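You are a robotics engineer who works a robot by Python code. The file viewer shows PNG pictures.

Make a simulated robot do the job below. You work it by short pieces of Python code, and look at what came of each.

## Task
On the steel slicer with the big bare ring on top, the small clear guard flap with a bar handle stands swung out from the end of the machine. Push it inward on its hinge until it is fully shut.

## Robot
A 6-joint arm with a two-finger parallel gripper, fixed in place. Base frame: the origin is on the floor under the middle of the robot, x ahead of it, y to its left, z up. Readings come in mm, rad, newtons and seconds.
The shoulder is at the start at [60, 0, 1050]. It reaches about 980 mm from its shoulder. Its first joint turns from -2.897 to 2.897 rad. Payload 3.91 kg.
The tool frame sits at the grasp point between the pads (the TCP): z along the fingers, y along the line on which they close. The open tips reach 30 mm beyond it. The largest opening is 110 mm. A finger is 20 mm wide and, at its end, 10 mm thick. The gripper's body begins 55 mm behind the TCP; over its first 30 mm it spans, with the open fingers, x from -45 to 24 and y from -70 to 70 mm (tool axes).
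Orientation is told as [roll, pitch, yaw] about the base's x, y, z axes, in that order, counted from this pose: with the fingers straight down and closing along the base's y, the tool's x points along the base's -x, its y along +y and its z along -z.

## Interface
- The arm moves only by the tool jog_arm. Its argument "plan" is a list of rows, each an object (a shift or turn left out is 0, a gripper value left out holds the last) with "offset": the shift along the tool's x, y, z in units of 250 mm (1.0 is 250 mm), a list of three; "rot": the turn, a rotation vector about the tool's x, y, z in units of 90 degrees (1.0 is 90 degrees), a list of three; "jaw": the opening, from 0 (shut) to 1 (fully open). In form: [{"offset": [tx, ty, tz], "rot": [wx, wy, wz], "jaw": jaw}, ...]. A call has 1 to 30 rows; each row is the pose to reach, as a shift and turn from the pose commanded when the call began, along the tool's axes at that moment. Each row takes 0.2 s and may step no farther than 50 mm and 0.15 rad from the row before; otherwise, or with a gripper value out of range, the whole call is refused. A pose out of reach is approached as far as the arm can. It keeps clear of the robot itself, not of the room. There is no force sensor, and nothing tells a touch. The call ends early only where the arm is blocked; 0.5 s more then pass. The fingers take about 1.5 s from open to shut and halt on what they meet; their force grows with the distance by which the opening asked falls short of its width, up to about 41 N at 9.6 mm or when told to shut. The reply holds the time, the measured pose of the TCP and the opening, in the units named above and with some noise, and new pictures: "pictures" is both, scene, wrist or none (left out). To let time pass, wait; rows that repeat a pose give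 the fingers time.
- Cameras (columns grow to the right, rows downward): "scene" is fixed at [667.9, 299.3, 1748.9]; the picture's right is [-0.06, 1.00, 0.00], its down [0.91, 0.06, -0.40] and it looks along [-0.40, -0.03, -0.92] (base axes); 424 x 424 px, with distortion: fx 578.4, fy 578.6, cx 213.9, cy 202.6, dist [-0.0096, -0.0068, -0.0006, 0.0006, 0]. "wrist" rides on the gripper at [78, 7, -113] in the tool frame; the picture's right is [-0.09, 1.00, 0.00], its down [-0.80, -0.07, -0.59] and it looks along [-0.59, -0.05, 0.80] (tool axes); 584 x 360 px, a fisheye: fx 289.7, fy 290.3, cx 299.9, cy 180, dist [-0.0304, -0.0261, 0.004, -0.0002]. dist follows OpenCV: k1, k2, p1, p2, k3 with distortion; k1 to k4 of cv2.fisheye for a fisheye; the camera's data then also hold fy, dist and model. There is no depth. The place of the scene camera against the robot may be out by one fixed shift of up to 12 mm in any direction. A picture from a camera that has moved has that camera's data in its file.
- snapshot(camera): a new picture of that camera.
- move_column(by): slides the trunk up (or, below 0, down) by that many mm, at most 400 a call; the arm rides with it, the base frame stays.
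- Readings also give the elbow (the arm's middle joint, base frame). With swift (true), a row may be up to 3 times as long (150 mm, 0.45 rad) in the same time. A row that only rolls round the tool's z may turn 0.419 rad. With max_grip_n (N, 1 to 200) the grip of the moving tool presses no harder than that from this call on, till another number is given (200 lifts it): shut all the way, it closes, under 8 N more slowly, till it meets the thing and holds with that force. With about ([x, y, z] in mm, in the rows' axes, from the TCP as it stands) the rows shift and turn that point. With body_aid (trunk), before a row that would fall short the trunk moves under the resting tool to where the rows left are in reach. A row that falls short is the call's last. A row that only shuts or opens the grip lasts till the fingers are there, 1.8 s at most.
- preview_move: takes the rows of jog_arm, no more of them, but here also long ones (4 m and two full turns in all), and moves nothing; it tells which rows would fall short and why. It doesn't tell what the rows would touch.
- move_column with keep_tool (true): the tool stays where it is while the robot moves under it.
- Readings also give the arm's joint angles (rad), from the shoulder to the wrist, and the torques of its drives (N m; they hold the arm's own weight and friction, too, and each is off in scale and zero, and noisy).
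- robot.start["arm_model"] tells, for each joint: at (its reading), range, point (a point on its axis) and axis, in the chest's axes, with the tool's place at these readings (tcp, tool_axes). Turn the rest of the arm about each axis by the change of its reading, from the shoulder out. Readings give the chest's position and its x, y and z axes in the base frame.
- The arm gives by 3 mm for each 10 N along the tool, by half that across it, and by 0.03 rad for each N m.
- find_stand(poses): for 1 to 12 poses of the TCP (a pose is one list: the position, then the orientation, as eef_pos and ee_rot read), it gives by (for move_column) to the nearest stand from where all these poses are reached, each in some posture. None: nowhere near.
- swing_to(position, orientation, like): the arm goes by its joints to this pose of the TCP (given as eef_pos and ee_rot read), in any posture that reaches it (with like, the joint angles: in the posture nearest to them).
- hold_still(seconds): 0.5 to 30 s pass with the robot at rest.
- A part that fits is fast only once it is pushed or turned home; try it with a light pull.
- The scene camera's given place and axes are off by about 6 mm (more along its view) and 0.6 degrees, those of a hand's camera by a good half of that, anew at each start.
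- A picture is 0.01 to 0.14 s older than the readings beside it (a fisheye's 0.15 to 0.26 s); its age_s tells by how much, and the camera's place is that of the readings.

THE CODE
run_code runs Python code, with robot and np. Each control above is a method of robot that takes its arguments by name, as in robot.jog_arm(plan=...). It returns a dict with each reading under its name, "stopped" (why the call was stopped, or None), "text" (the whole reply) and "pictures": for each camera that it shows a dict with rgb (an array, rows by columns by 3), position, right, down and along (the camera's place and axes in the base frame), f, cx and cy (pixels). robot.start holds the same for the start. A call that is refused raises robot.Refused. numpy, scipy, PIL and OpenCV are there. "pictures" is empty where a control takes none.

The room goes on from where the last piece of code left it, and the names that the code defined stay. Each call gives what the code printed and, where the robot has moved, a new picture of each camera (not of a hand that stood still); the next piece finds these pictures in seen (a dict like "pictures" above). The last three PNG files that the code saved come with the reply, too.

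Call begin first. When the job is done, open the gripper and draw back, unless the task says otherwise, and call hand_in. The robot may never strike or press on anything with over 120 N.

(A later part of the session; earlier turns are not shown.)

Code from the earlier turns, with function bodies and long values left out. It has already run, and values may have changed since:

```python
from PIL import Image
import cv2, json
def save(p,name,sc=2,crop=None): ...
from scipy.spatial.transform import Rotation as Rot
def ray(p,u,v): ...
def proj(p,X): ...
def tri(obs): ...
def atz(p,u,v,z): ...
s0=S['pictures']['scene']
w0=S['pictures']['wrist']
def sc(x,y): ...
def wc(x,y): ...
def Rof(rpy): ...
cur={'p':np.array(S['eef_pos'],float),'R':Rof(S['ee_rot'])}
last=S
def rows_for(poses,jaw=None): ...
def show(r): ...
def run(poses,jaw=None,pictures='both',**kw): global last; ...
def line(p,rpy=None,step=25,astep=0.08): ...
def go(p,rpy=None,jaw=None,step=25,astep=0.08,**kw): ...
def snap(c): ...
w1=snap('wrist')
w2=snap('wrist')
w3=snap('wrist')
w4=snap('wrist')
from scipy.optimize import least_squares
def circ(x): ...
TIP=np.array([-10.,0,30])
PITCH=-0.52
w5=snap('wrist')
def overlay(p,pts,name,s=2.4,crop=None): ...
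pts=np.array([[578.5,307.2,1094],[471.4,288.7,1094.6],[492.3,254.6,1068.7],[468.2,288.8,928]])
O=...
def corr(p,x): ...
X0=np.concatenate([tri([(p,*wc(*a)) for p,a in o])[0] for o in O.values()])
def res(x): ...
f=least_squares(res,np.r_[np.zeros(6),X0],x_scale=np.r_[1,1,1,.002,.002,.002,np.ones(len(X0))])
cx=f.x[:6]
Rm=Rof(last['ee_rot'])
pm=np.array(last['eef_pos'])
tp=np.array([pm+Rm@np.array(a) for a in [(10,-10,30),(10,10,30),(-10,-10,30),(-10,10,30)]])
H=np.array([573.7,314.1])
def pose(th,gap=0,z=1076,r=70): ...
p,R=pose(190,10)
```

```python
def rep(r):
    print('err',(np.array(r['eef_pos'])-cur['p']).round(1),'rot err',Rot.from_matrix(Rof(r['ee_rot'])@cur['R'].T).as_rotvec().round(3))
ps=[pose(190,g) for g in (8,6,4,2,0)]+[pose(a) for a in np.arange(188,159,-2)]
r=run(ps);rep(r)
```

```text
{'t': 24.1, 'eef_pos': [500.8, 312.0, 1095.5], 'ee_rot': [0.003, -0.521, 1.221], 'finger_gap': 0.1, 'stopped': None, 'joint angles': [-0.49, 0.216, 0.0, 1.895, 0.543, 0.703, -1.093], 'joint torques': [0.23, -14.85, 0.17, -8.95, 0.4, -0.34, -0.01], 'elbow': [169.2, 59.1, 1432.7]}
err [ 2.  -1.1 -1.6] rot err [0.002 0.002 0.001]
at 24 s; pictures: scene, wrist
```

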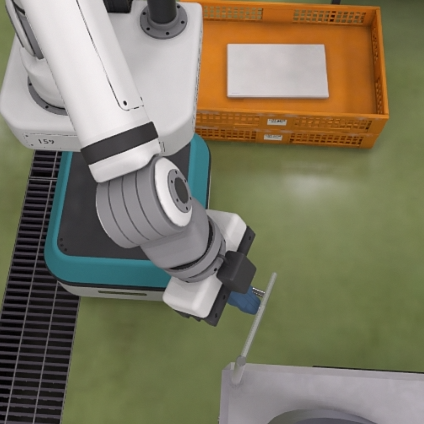

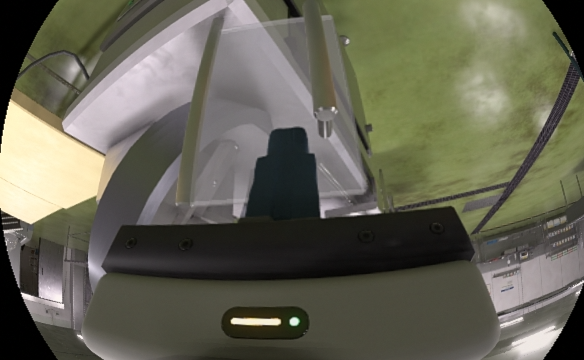

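```python
r=run([pose(a) for a in np.arange(158,109,-2)]);rep(r)
robot.hold_still(seconds=0.5)
s=snap('scene');save(s,'s.png',4,(150,220,424,424))
```

```text
{'t': 29.5, 'eef_pos': [527.0, 368.8, 1096.4], 'ee_rot': [-0.003, -0.521, 0.347], 'finger_gap': 0.1, 'stopped': None, 'joint angles': [-0.737, 0.309, 0.0, 1.765, -0.342, 0.609, 0.627], 'joint torques': [-0.48, -16.98, 0.09, -9.07, -0.22, -0.46, 0.09], 'elbow': [178.2, 105.8, 1422.8]}
err [ 2.2 -2.  -0.7] rot err [-0.002 -0.002 -0.004]
at 30 s; pictures: scene, wrist, s.png
```

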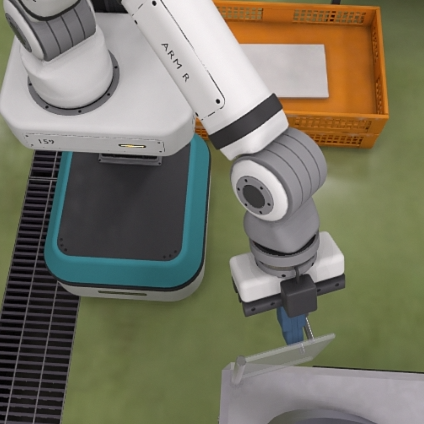

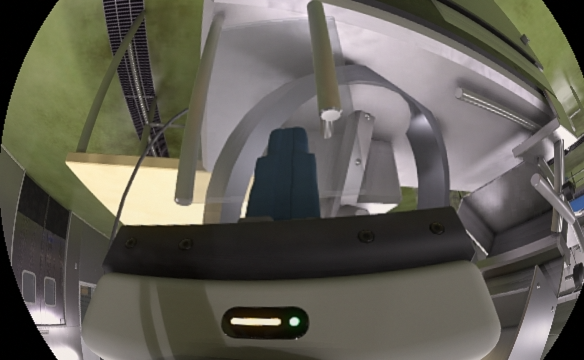

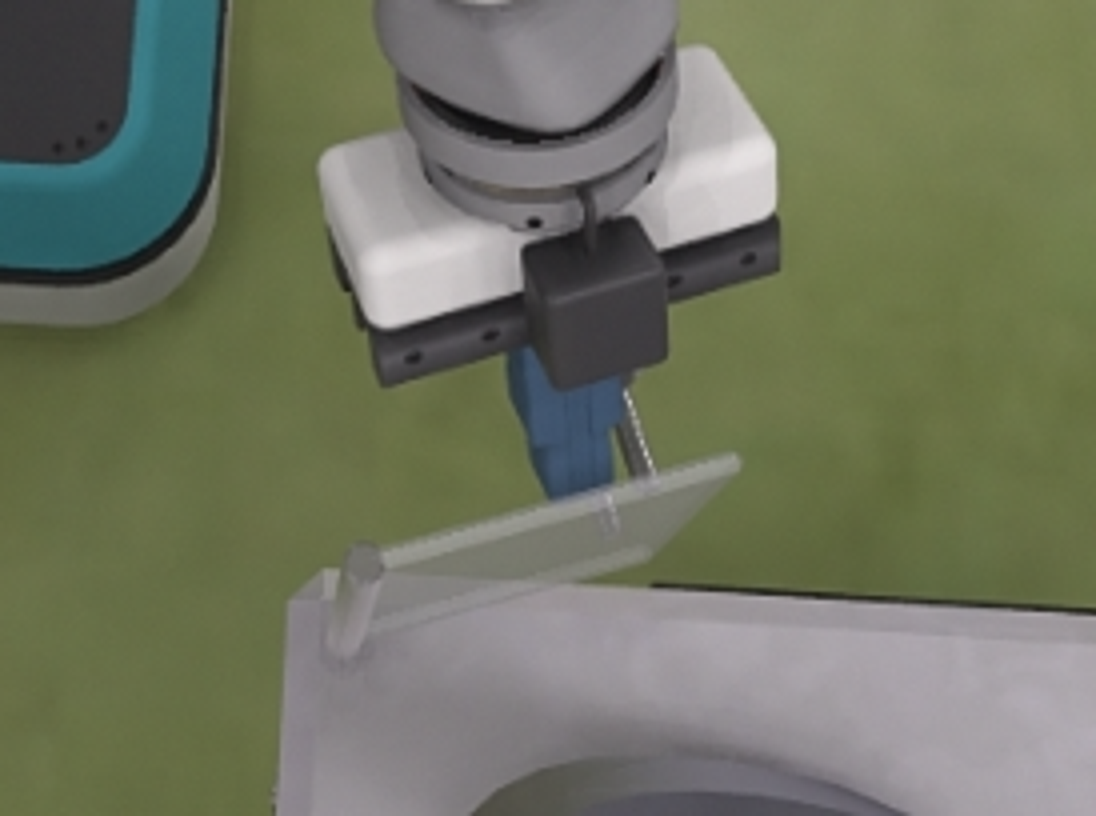

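```python
def ang(s,a,b,z=1097):
    A=atz(s,*sc(*a),z);B=atz(s,*sc(*b),z);d=B-A;return np.degrees(np.arctan2(d[1],d[0])).round(1),np.linalg.norm(d).round(1)
print(ang(s0,(364,563),(316,188)),ang(s,(364,563),(738,461)),'edge',ang(s,(325,572),(1090,615),900))
def stepto(a0,a1):
    r=run([pose(a) for a in np.linspace(a0,a1,int(abs(a1-a0))+1)[1:]],pictures='none')
    r=robot.hold_still(seconds=0.5);rep(r);print(a1,r['joint torques']);return r
stepto(110,102);stepto(102,97);stepto(97,93)
s=snap('scene');save(s,'s.png',4,(150,220,424,424))
```

```text
(np.float64(-170.0), np.float64(108.0)) (np.float64(108.4), np.float64(108.8)) edge (np.float64(90.4), np.float64(272.0))
{'t': 31.7, 'eef_pos': [534.1, 376.8, 1097.1], 'ee_rot': [0.001, -0.519, 0.213], 'finger_gap': 0.1, 'stopped': None, 'joint angles': [-0.759, 0.344, 0.0, 1.712, -0.424, 0.675, 0.824], 'joint torques': [-0.33, -17.65, 0.0, -9.08, -0.28, -0.3, 0.02], 'elbow': [186.5, 118.5, 1411.7]}
err [ 1.1 -0.3  0. ] rot err [0.001 0.001 0.004]
102 [0.61, -18.53, 0.44, -9.16, -0.29, -0.45, 0.01]
{'t': 33.7, 'eef_pos': [540.2, 380.1, 1096.7], 'ee_rot': [0.001, -0.517, 0.123], 'finger_gap': 0.1, 'stopped': None, 'joint angles': [-0.77, 0.374, 0.0, 1.667, -0.464, 0.73, 0.937], 'joint torques': [0.39, -19.32, 0.25, -8.57, -0.41, -0.4, 0.07], 'elbow': [187.8, 127.0, 1406.4]}
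err [ 0.8 -0.4 -0.9] rot err [0.    0.003 0.001]
97 [0.13, -19.09, -0.31, -8.85, -0.27, -0.31, 0.09]
{'t': 35.5, 'eef_pos': [545.3, 382.4, 1095.3], 'ee_rot': [0.002, -0.517, 0.051], 'finger_gap': 0.1, 'stopped': None, 'joint angles': [-0.777, 0.394, 0.0, 1.635, -0.49, 0.77, 1.023], 'joint torques': [-0.01, -19.28, 0.57, -8.8, -0.32, -0.23, -0.03], 'elbow': [194.3, 131.0, 1406.3]}
err [ 1.7 -0.3 -1.3] rot err [ 0.002  0.003 -0.   ]
93 [-0.15, -18.99, 0.4, -8.94, -0.31, -0.33, 0.03]
at 36 s; pictures: scene, wrist, s.png
```

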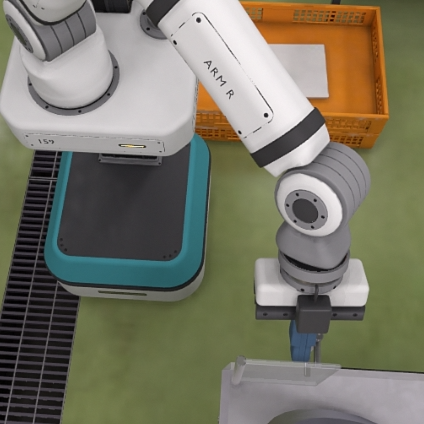

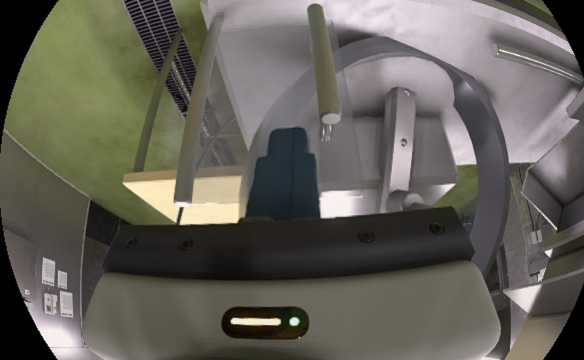

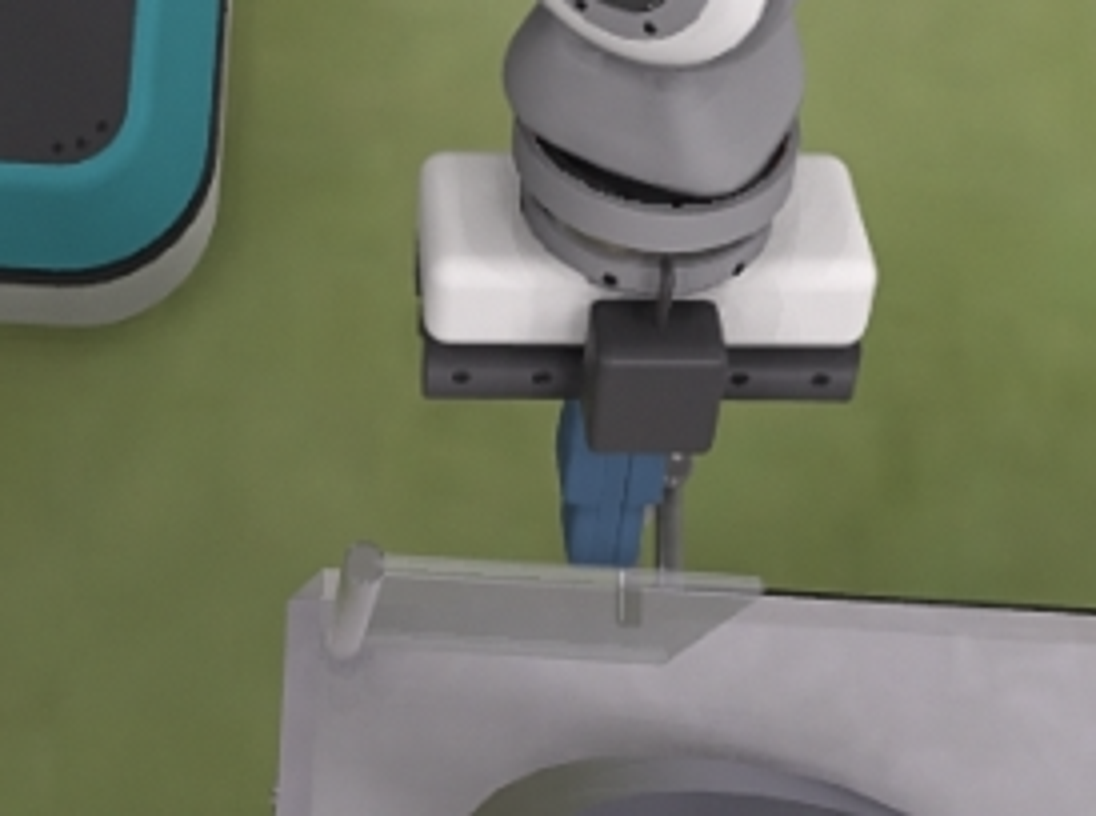

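```python
def avgscene(n=4):
    ps=[snap('scene') for _ in range(n)];q=dict(ps[0]);q['rgb']=np.mean([p['rgb'] for p in ps],0);return q
def feel(n=4):
    rs=[robot.hold_still(seconds=0.5) for _ in range(n)]
    print('  err',(np.mean([r['eef_pos'] for r in rs],0)-cur['p']).round(1),'rot',np.mean([Rot.from_matrix(Rof(r['ee_rot'])@cur['R'].T).as_rotvec() for r in rs],0).round(4),'tq',np.mean([r['joint torques'] for r in rs],0).round(2))
ims={}
feel();ims[93]=avgscene()
for a in (91.5,90):
    run([pose(a+.7),pose(a)],pictures='none');feel();ims[a]=avgscene()
def strip(keys,name):
    out=[np.asarray(Image.fromarray(ims[k]['rgb'].astype(np.uint8)).crop((225,345,355,390)).resize((1040,360),Image.BICUBIC)) for k in keys]
    Image.fromarray(np.vstack(out)).save(name)
strip([93,91.5,90],'st.png')
```

```text
err [ 1.7 -0.3 -1.4] rot [ 0.0016  0.0031 -0.0004] tq [ -0.18 -19.1    0.12  -8.89  -0.3   -0.33   0.06]
{'t': 38.6, 'eef_pos': [546.7, 382.0, 1096.0], 'ee_rot': [0.002, -0.518, 0.028], 'finger_gap': 0.1, 'stopped': None, 'joint angles': [-0.778, 0.401, 0.0, 1.625, -0.497, 0.784, 1.047], 'joint torques': [-0.35, -18.84, 0.1, -8.9, -0.43, -0.36, 0.04], 'elbow': [195.0, 134.2, 1404.6]}
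  err [ 1.4 -1.2 -0.9] rot [0.0017 0.0013 0.0028] tq [ -0.26 -19.24   0.16  -8.89  -0.34  -0.32   0.04]
{'t': 41.2, 'eef_pos': [547.1, 383.4, 1095.5], 'ee_rot': [-0.001, -0.516, 0.003], 'finger_gap': 0.1, 'stopped': None, 'joint angles': [-0.782, 0.41, 0.0, 1.611, -0.501, 0.805, 1.073], 'joint torques': [-0.38, -18.96, 0.16, -10.33, -0.48, -0.93, 0.07], 'elbow': [198.4, 136.7, 1400.9]}
  err [-0.  -0.5 -1.5] rot [-0.0009  0.004   0.0025] tq [  0.97 -19.41   0.24  -9.62  -0.65  -0.7    0.02]
at 43 s; pictures: scene, wrist, st.png
```

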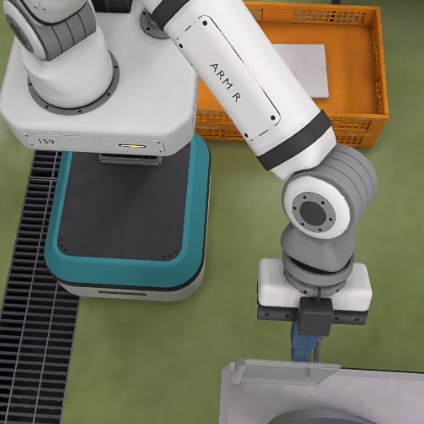

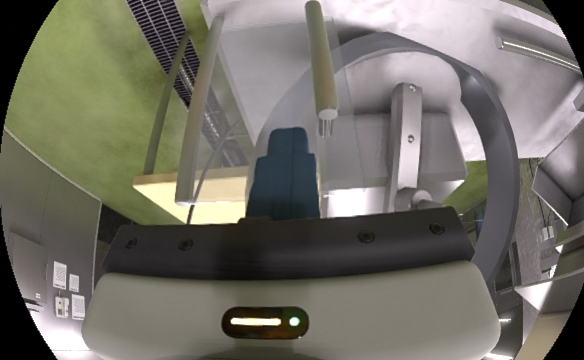

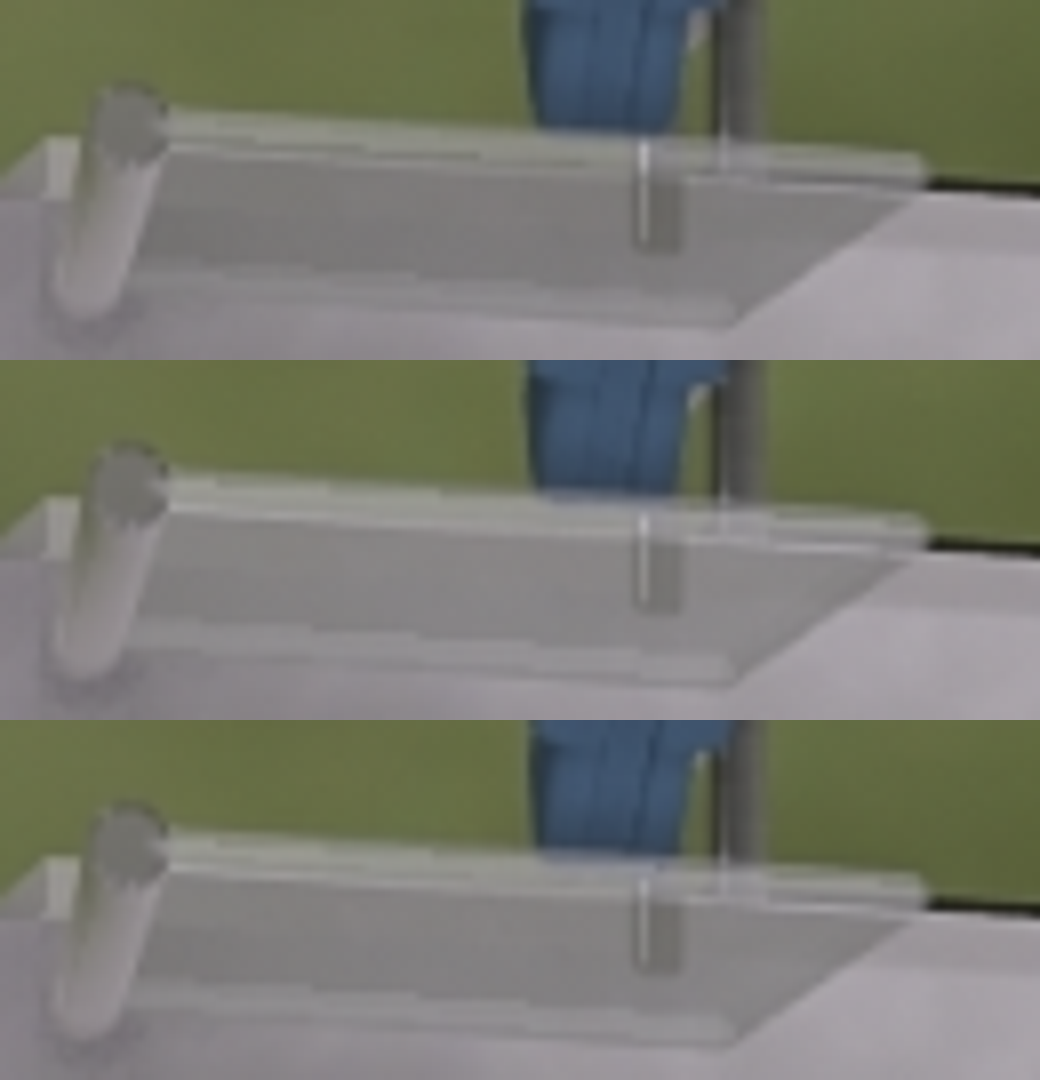

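```python
run([pose(89.2),pose(88.4)],pictures='none');feel(2);ims[88]=avgscene()
run([pose(88.4,g) for g in (2,4,7,10,15,20,25)],pictures='none');feel(3);ims['off']=avgscene()
strip([90,88,'off'],'st.png')
```

```text
{'t': 43.8, 'eef_pos': [546.3, 384.1, 1096.6], 'ee_rot': [-0.004, -0.517, -0.023], 'finger_gap': 0.1, 'stopped': None, 'joint angles': [-0.785, 0.417, 0.0, 1.6, -0.51, 0.822, 1.105], 'joint torques': [2.21, -19.66, 0.36, -11.18, -1.18, -1.15, 0.06], 'elbow': [197.7, 140.7, 1398.8]}
  err [-2.8 -0.7 -0.4] rot [-0.0007  0.005   0.0054] tq [  2.5  -19.83   0.32 -11.2   -1.23  -1.16   0.08]
{'t': 46.5, 'eef_pos': [525.5, 385.4, 1096.1], 'ee_rot': [-0.001, -0.519, -0.033], 'finger_gap': 0.1, 'stopped': None, 'joint angles': [-0.819, 0.382, 0.0, 1.655, -0.536, 0.819, 1.166], 'joint torques': [-0.08, -19.24, -0.04, -8.63, -0.32, -0.35, 0.03], 'elbow': [187.2, 134.3, 1407.4]}
  err [ 1.6 -0.2 -0.8] rot [ 0.      0.001  -0.0051] tq [ -0.12 -18.82   0.34  -9.06  -0.33  -0.27   0.07]
at 48 s; pictures: scene, wrist, st.png
```

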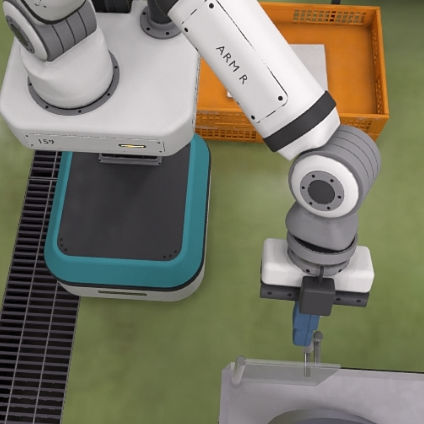

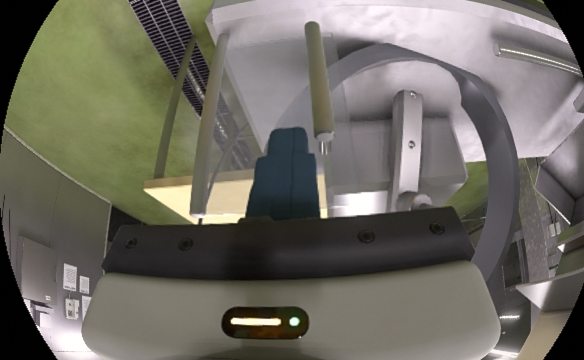

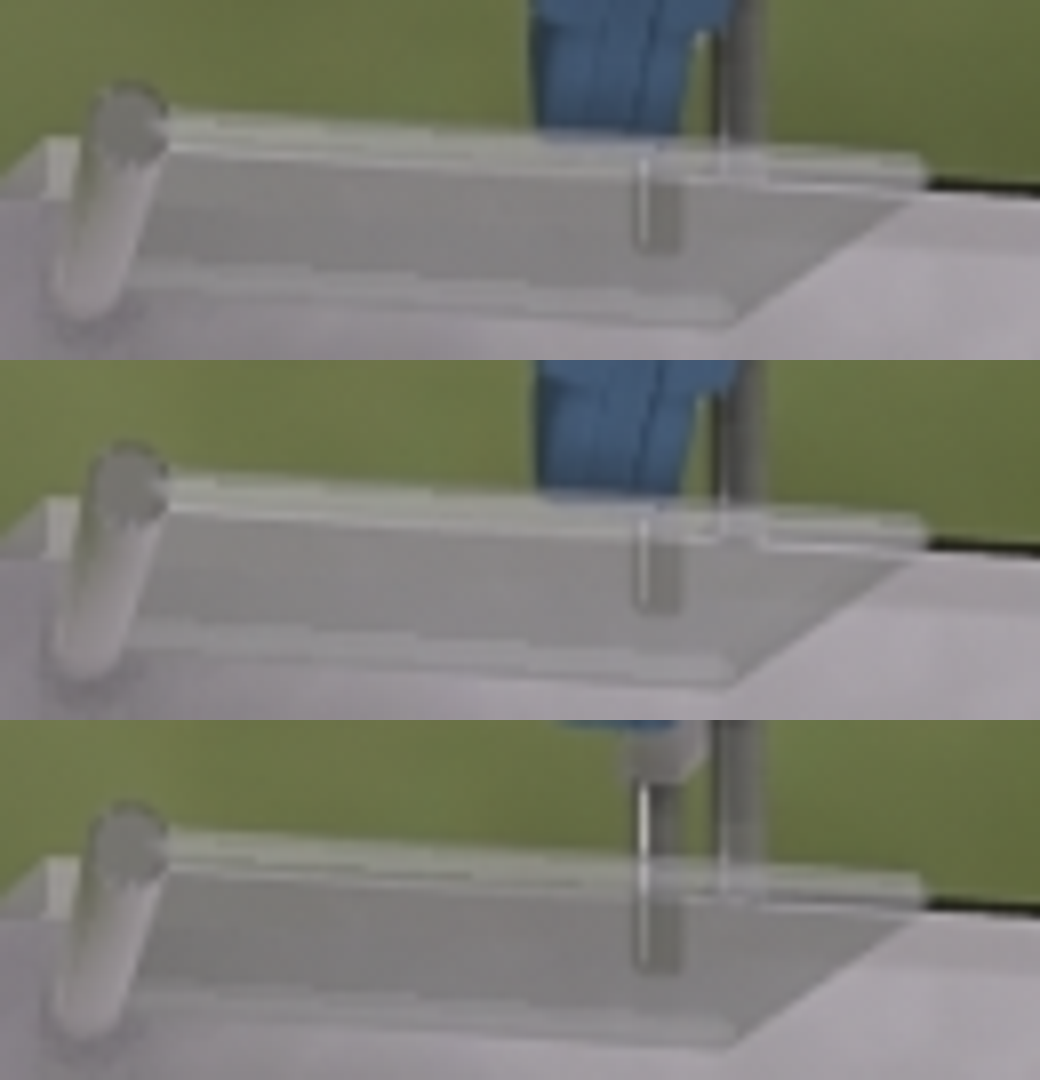

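```python
go(cur['p']+[-25,-3,70],step=12,pictures='none')
go([400,340,1210],[0,-0.4,0],pictures='none')
run([(cur['p'],cur['R'])],jaw=1,pictures='none')
r=robot.hold_still(seconds=3);show(r)
ims['end']=avgscene();strip([88,'end'],'st.png');save(ims['end'],'s.png',4,(150,220,424,424))
```

```text
{'t': 49.8, 'eef_pos': [500.9, 382.5, 1166.0], 'ee_rot': [0.0, -0.519, -0.033], 'finger_gap': 0.1, 'stopped': None, 'joint angles': [-0.85, 0.288, 0.0, 1.599, -0.483, 0.965, 1.103], 'joint torques': [-0.11, -16.84, 0.34, -8.93, -0.49, -0.27, 0.07], 'elbow': [158.8, 114.0, 1423.3]}
{'t': 51.2, 'eef_pos': [400.0, 340.2, 1209.1], 'ee_rot': [0.001, -0.403, -0.001], 'finger_gap': 0.1, 'stopped': None, 'joint angles': [-0.918, 0.054, 0.0, 1.754, -0.356, 1.107, 1.044], 'joint torques': [0.15, -12.4, 0.18, -9.41, -0.28, -0.2, 0.03], 'elbow': [95.8, 47.0, 1445.0]}
{'t': 52.9, 'eef_pos': [400.3, 339.9, 1209.6], 'ee_rot': [0.001, -0.401, -0.002], 'finger_gap': 109.8, 'stopped': None, 'joint angles': [-0.916, 0.054, 0.0, 1.751, -0.354, 1.108, 1.042], 'joint torques': [-0.39, -12.33, -0.17, -8.98, -0.32, -0.24, 0.02], 'elbow': [95.8, 47.0, 1445.0]}
{'t': 55.9, 'eef_pos': [400.3, 340.8, 1209.7], 'ee_rot': [0.001, -0.401, -0.002], 'finger_gap': 109.8, 'stopped': None, 'joint angles': [-0.916, 0.054, 0.0, 1.751, -0.354, 1.108, 1.042], 'joint torques': [-0.04, -12.29, 0.18, -9.22, -0.33, -0.28, 0.06], 'elbow': [95.8, 47.0, 1445.0]}
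at 56 s; pictures: scene, wrist, st.png, s.png
```

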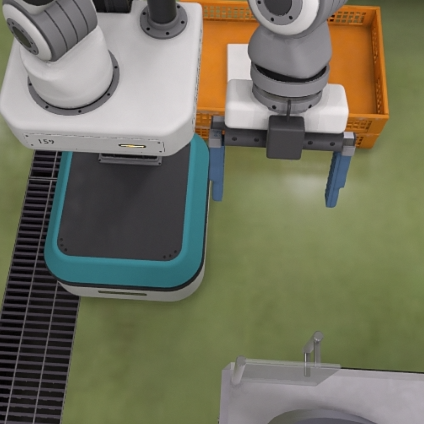

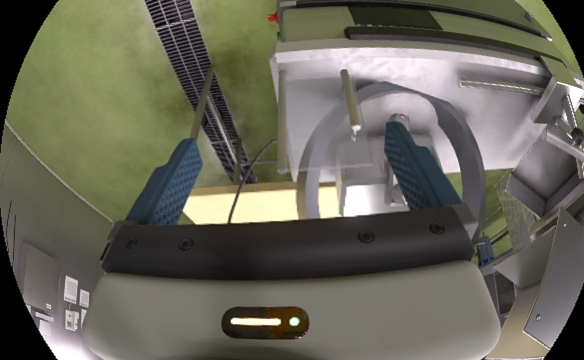

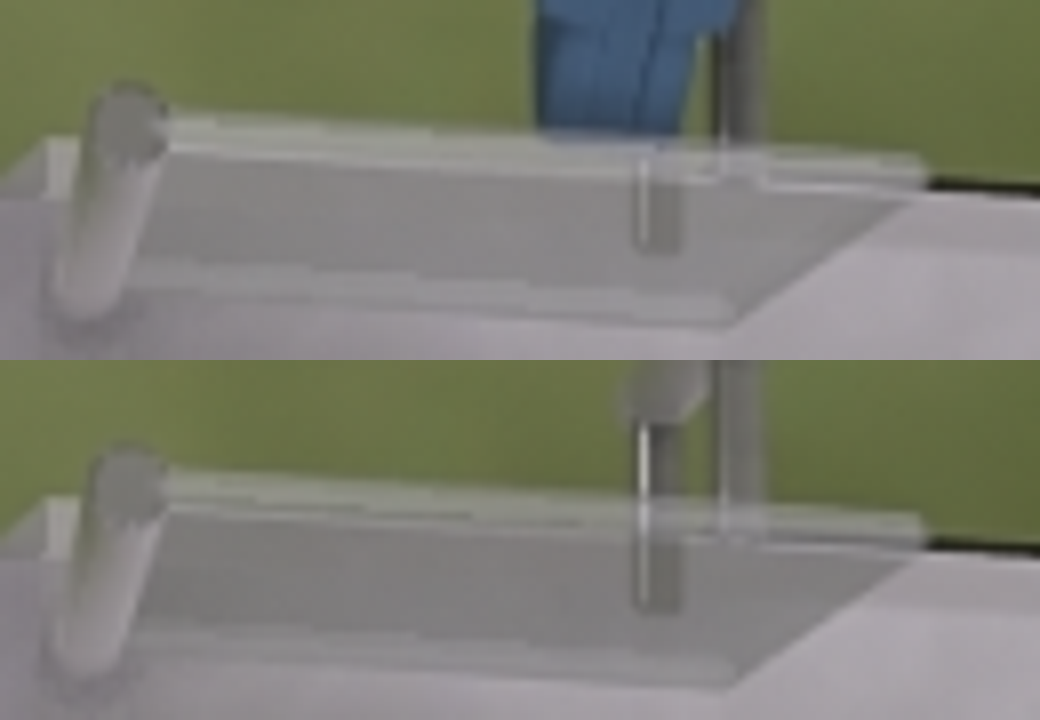

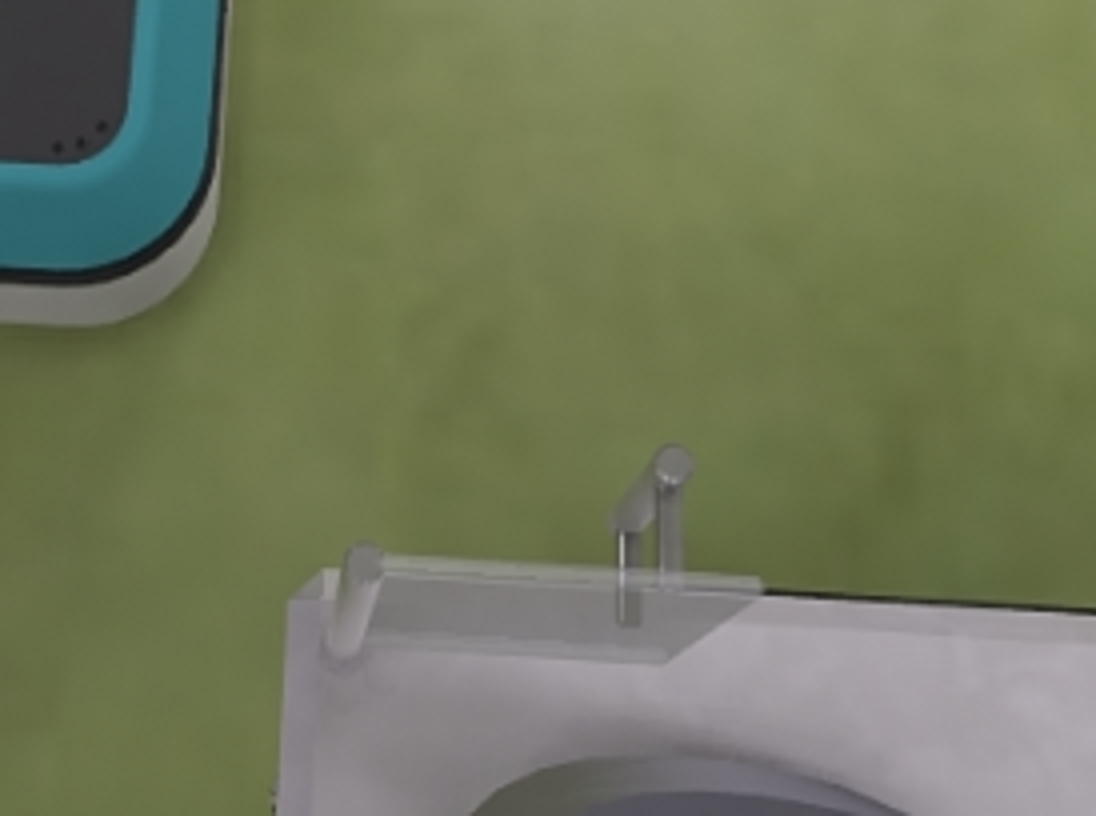

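Request:
hand_in()

```text
Handed in.
```

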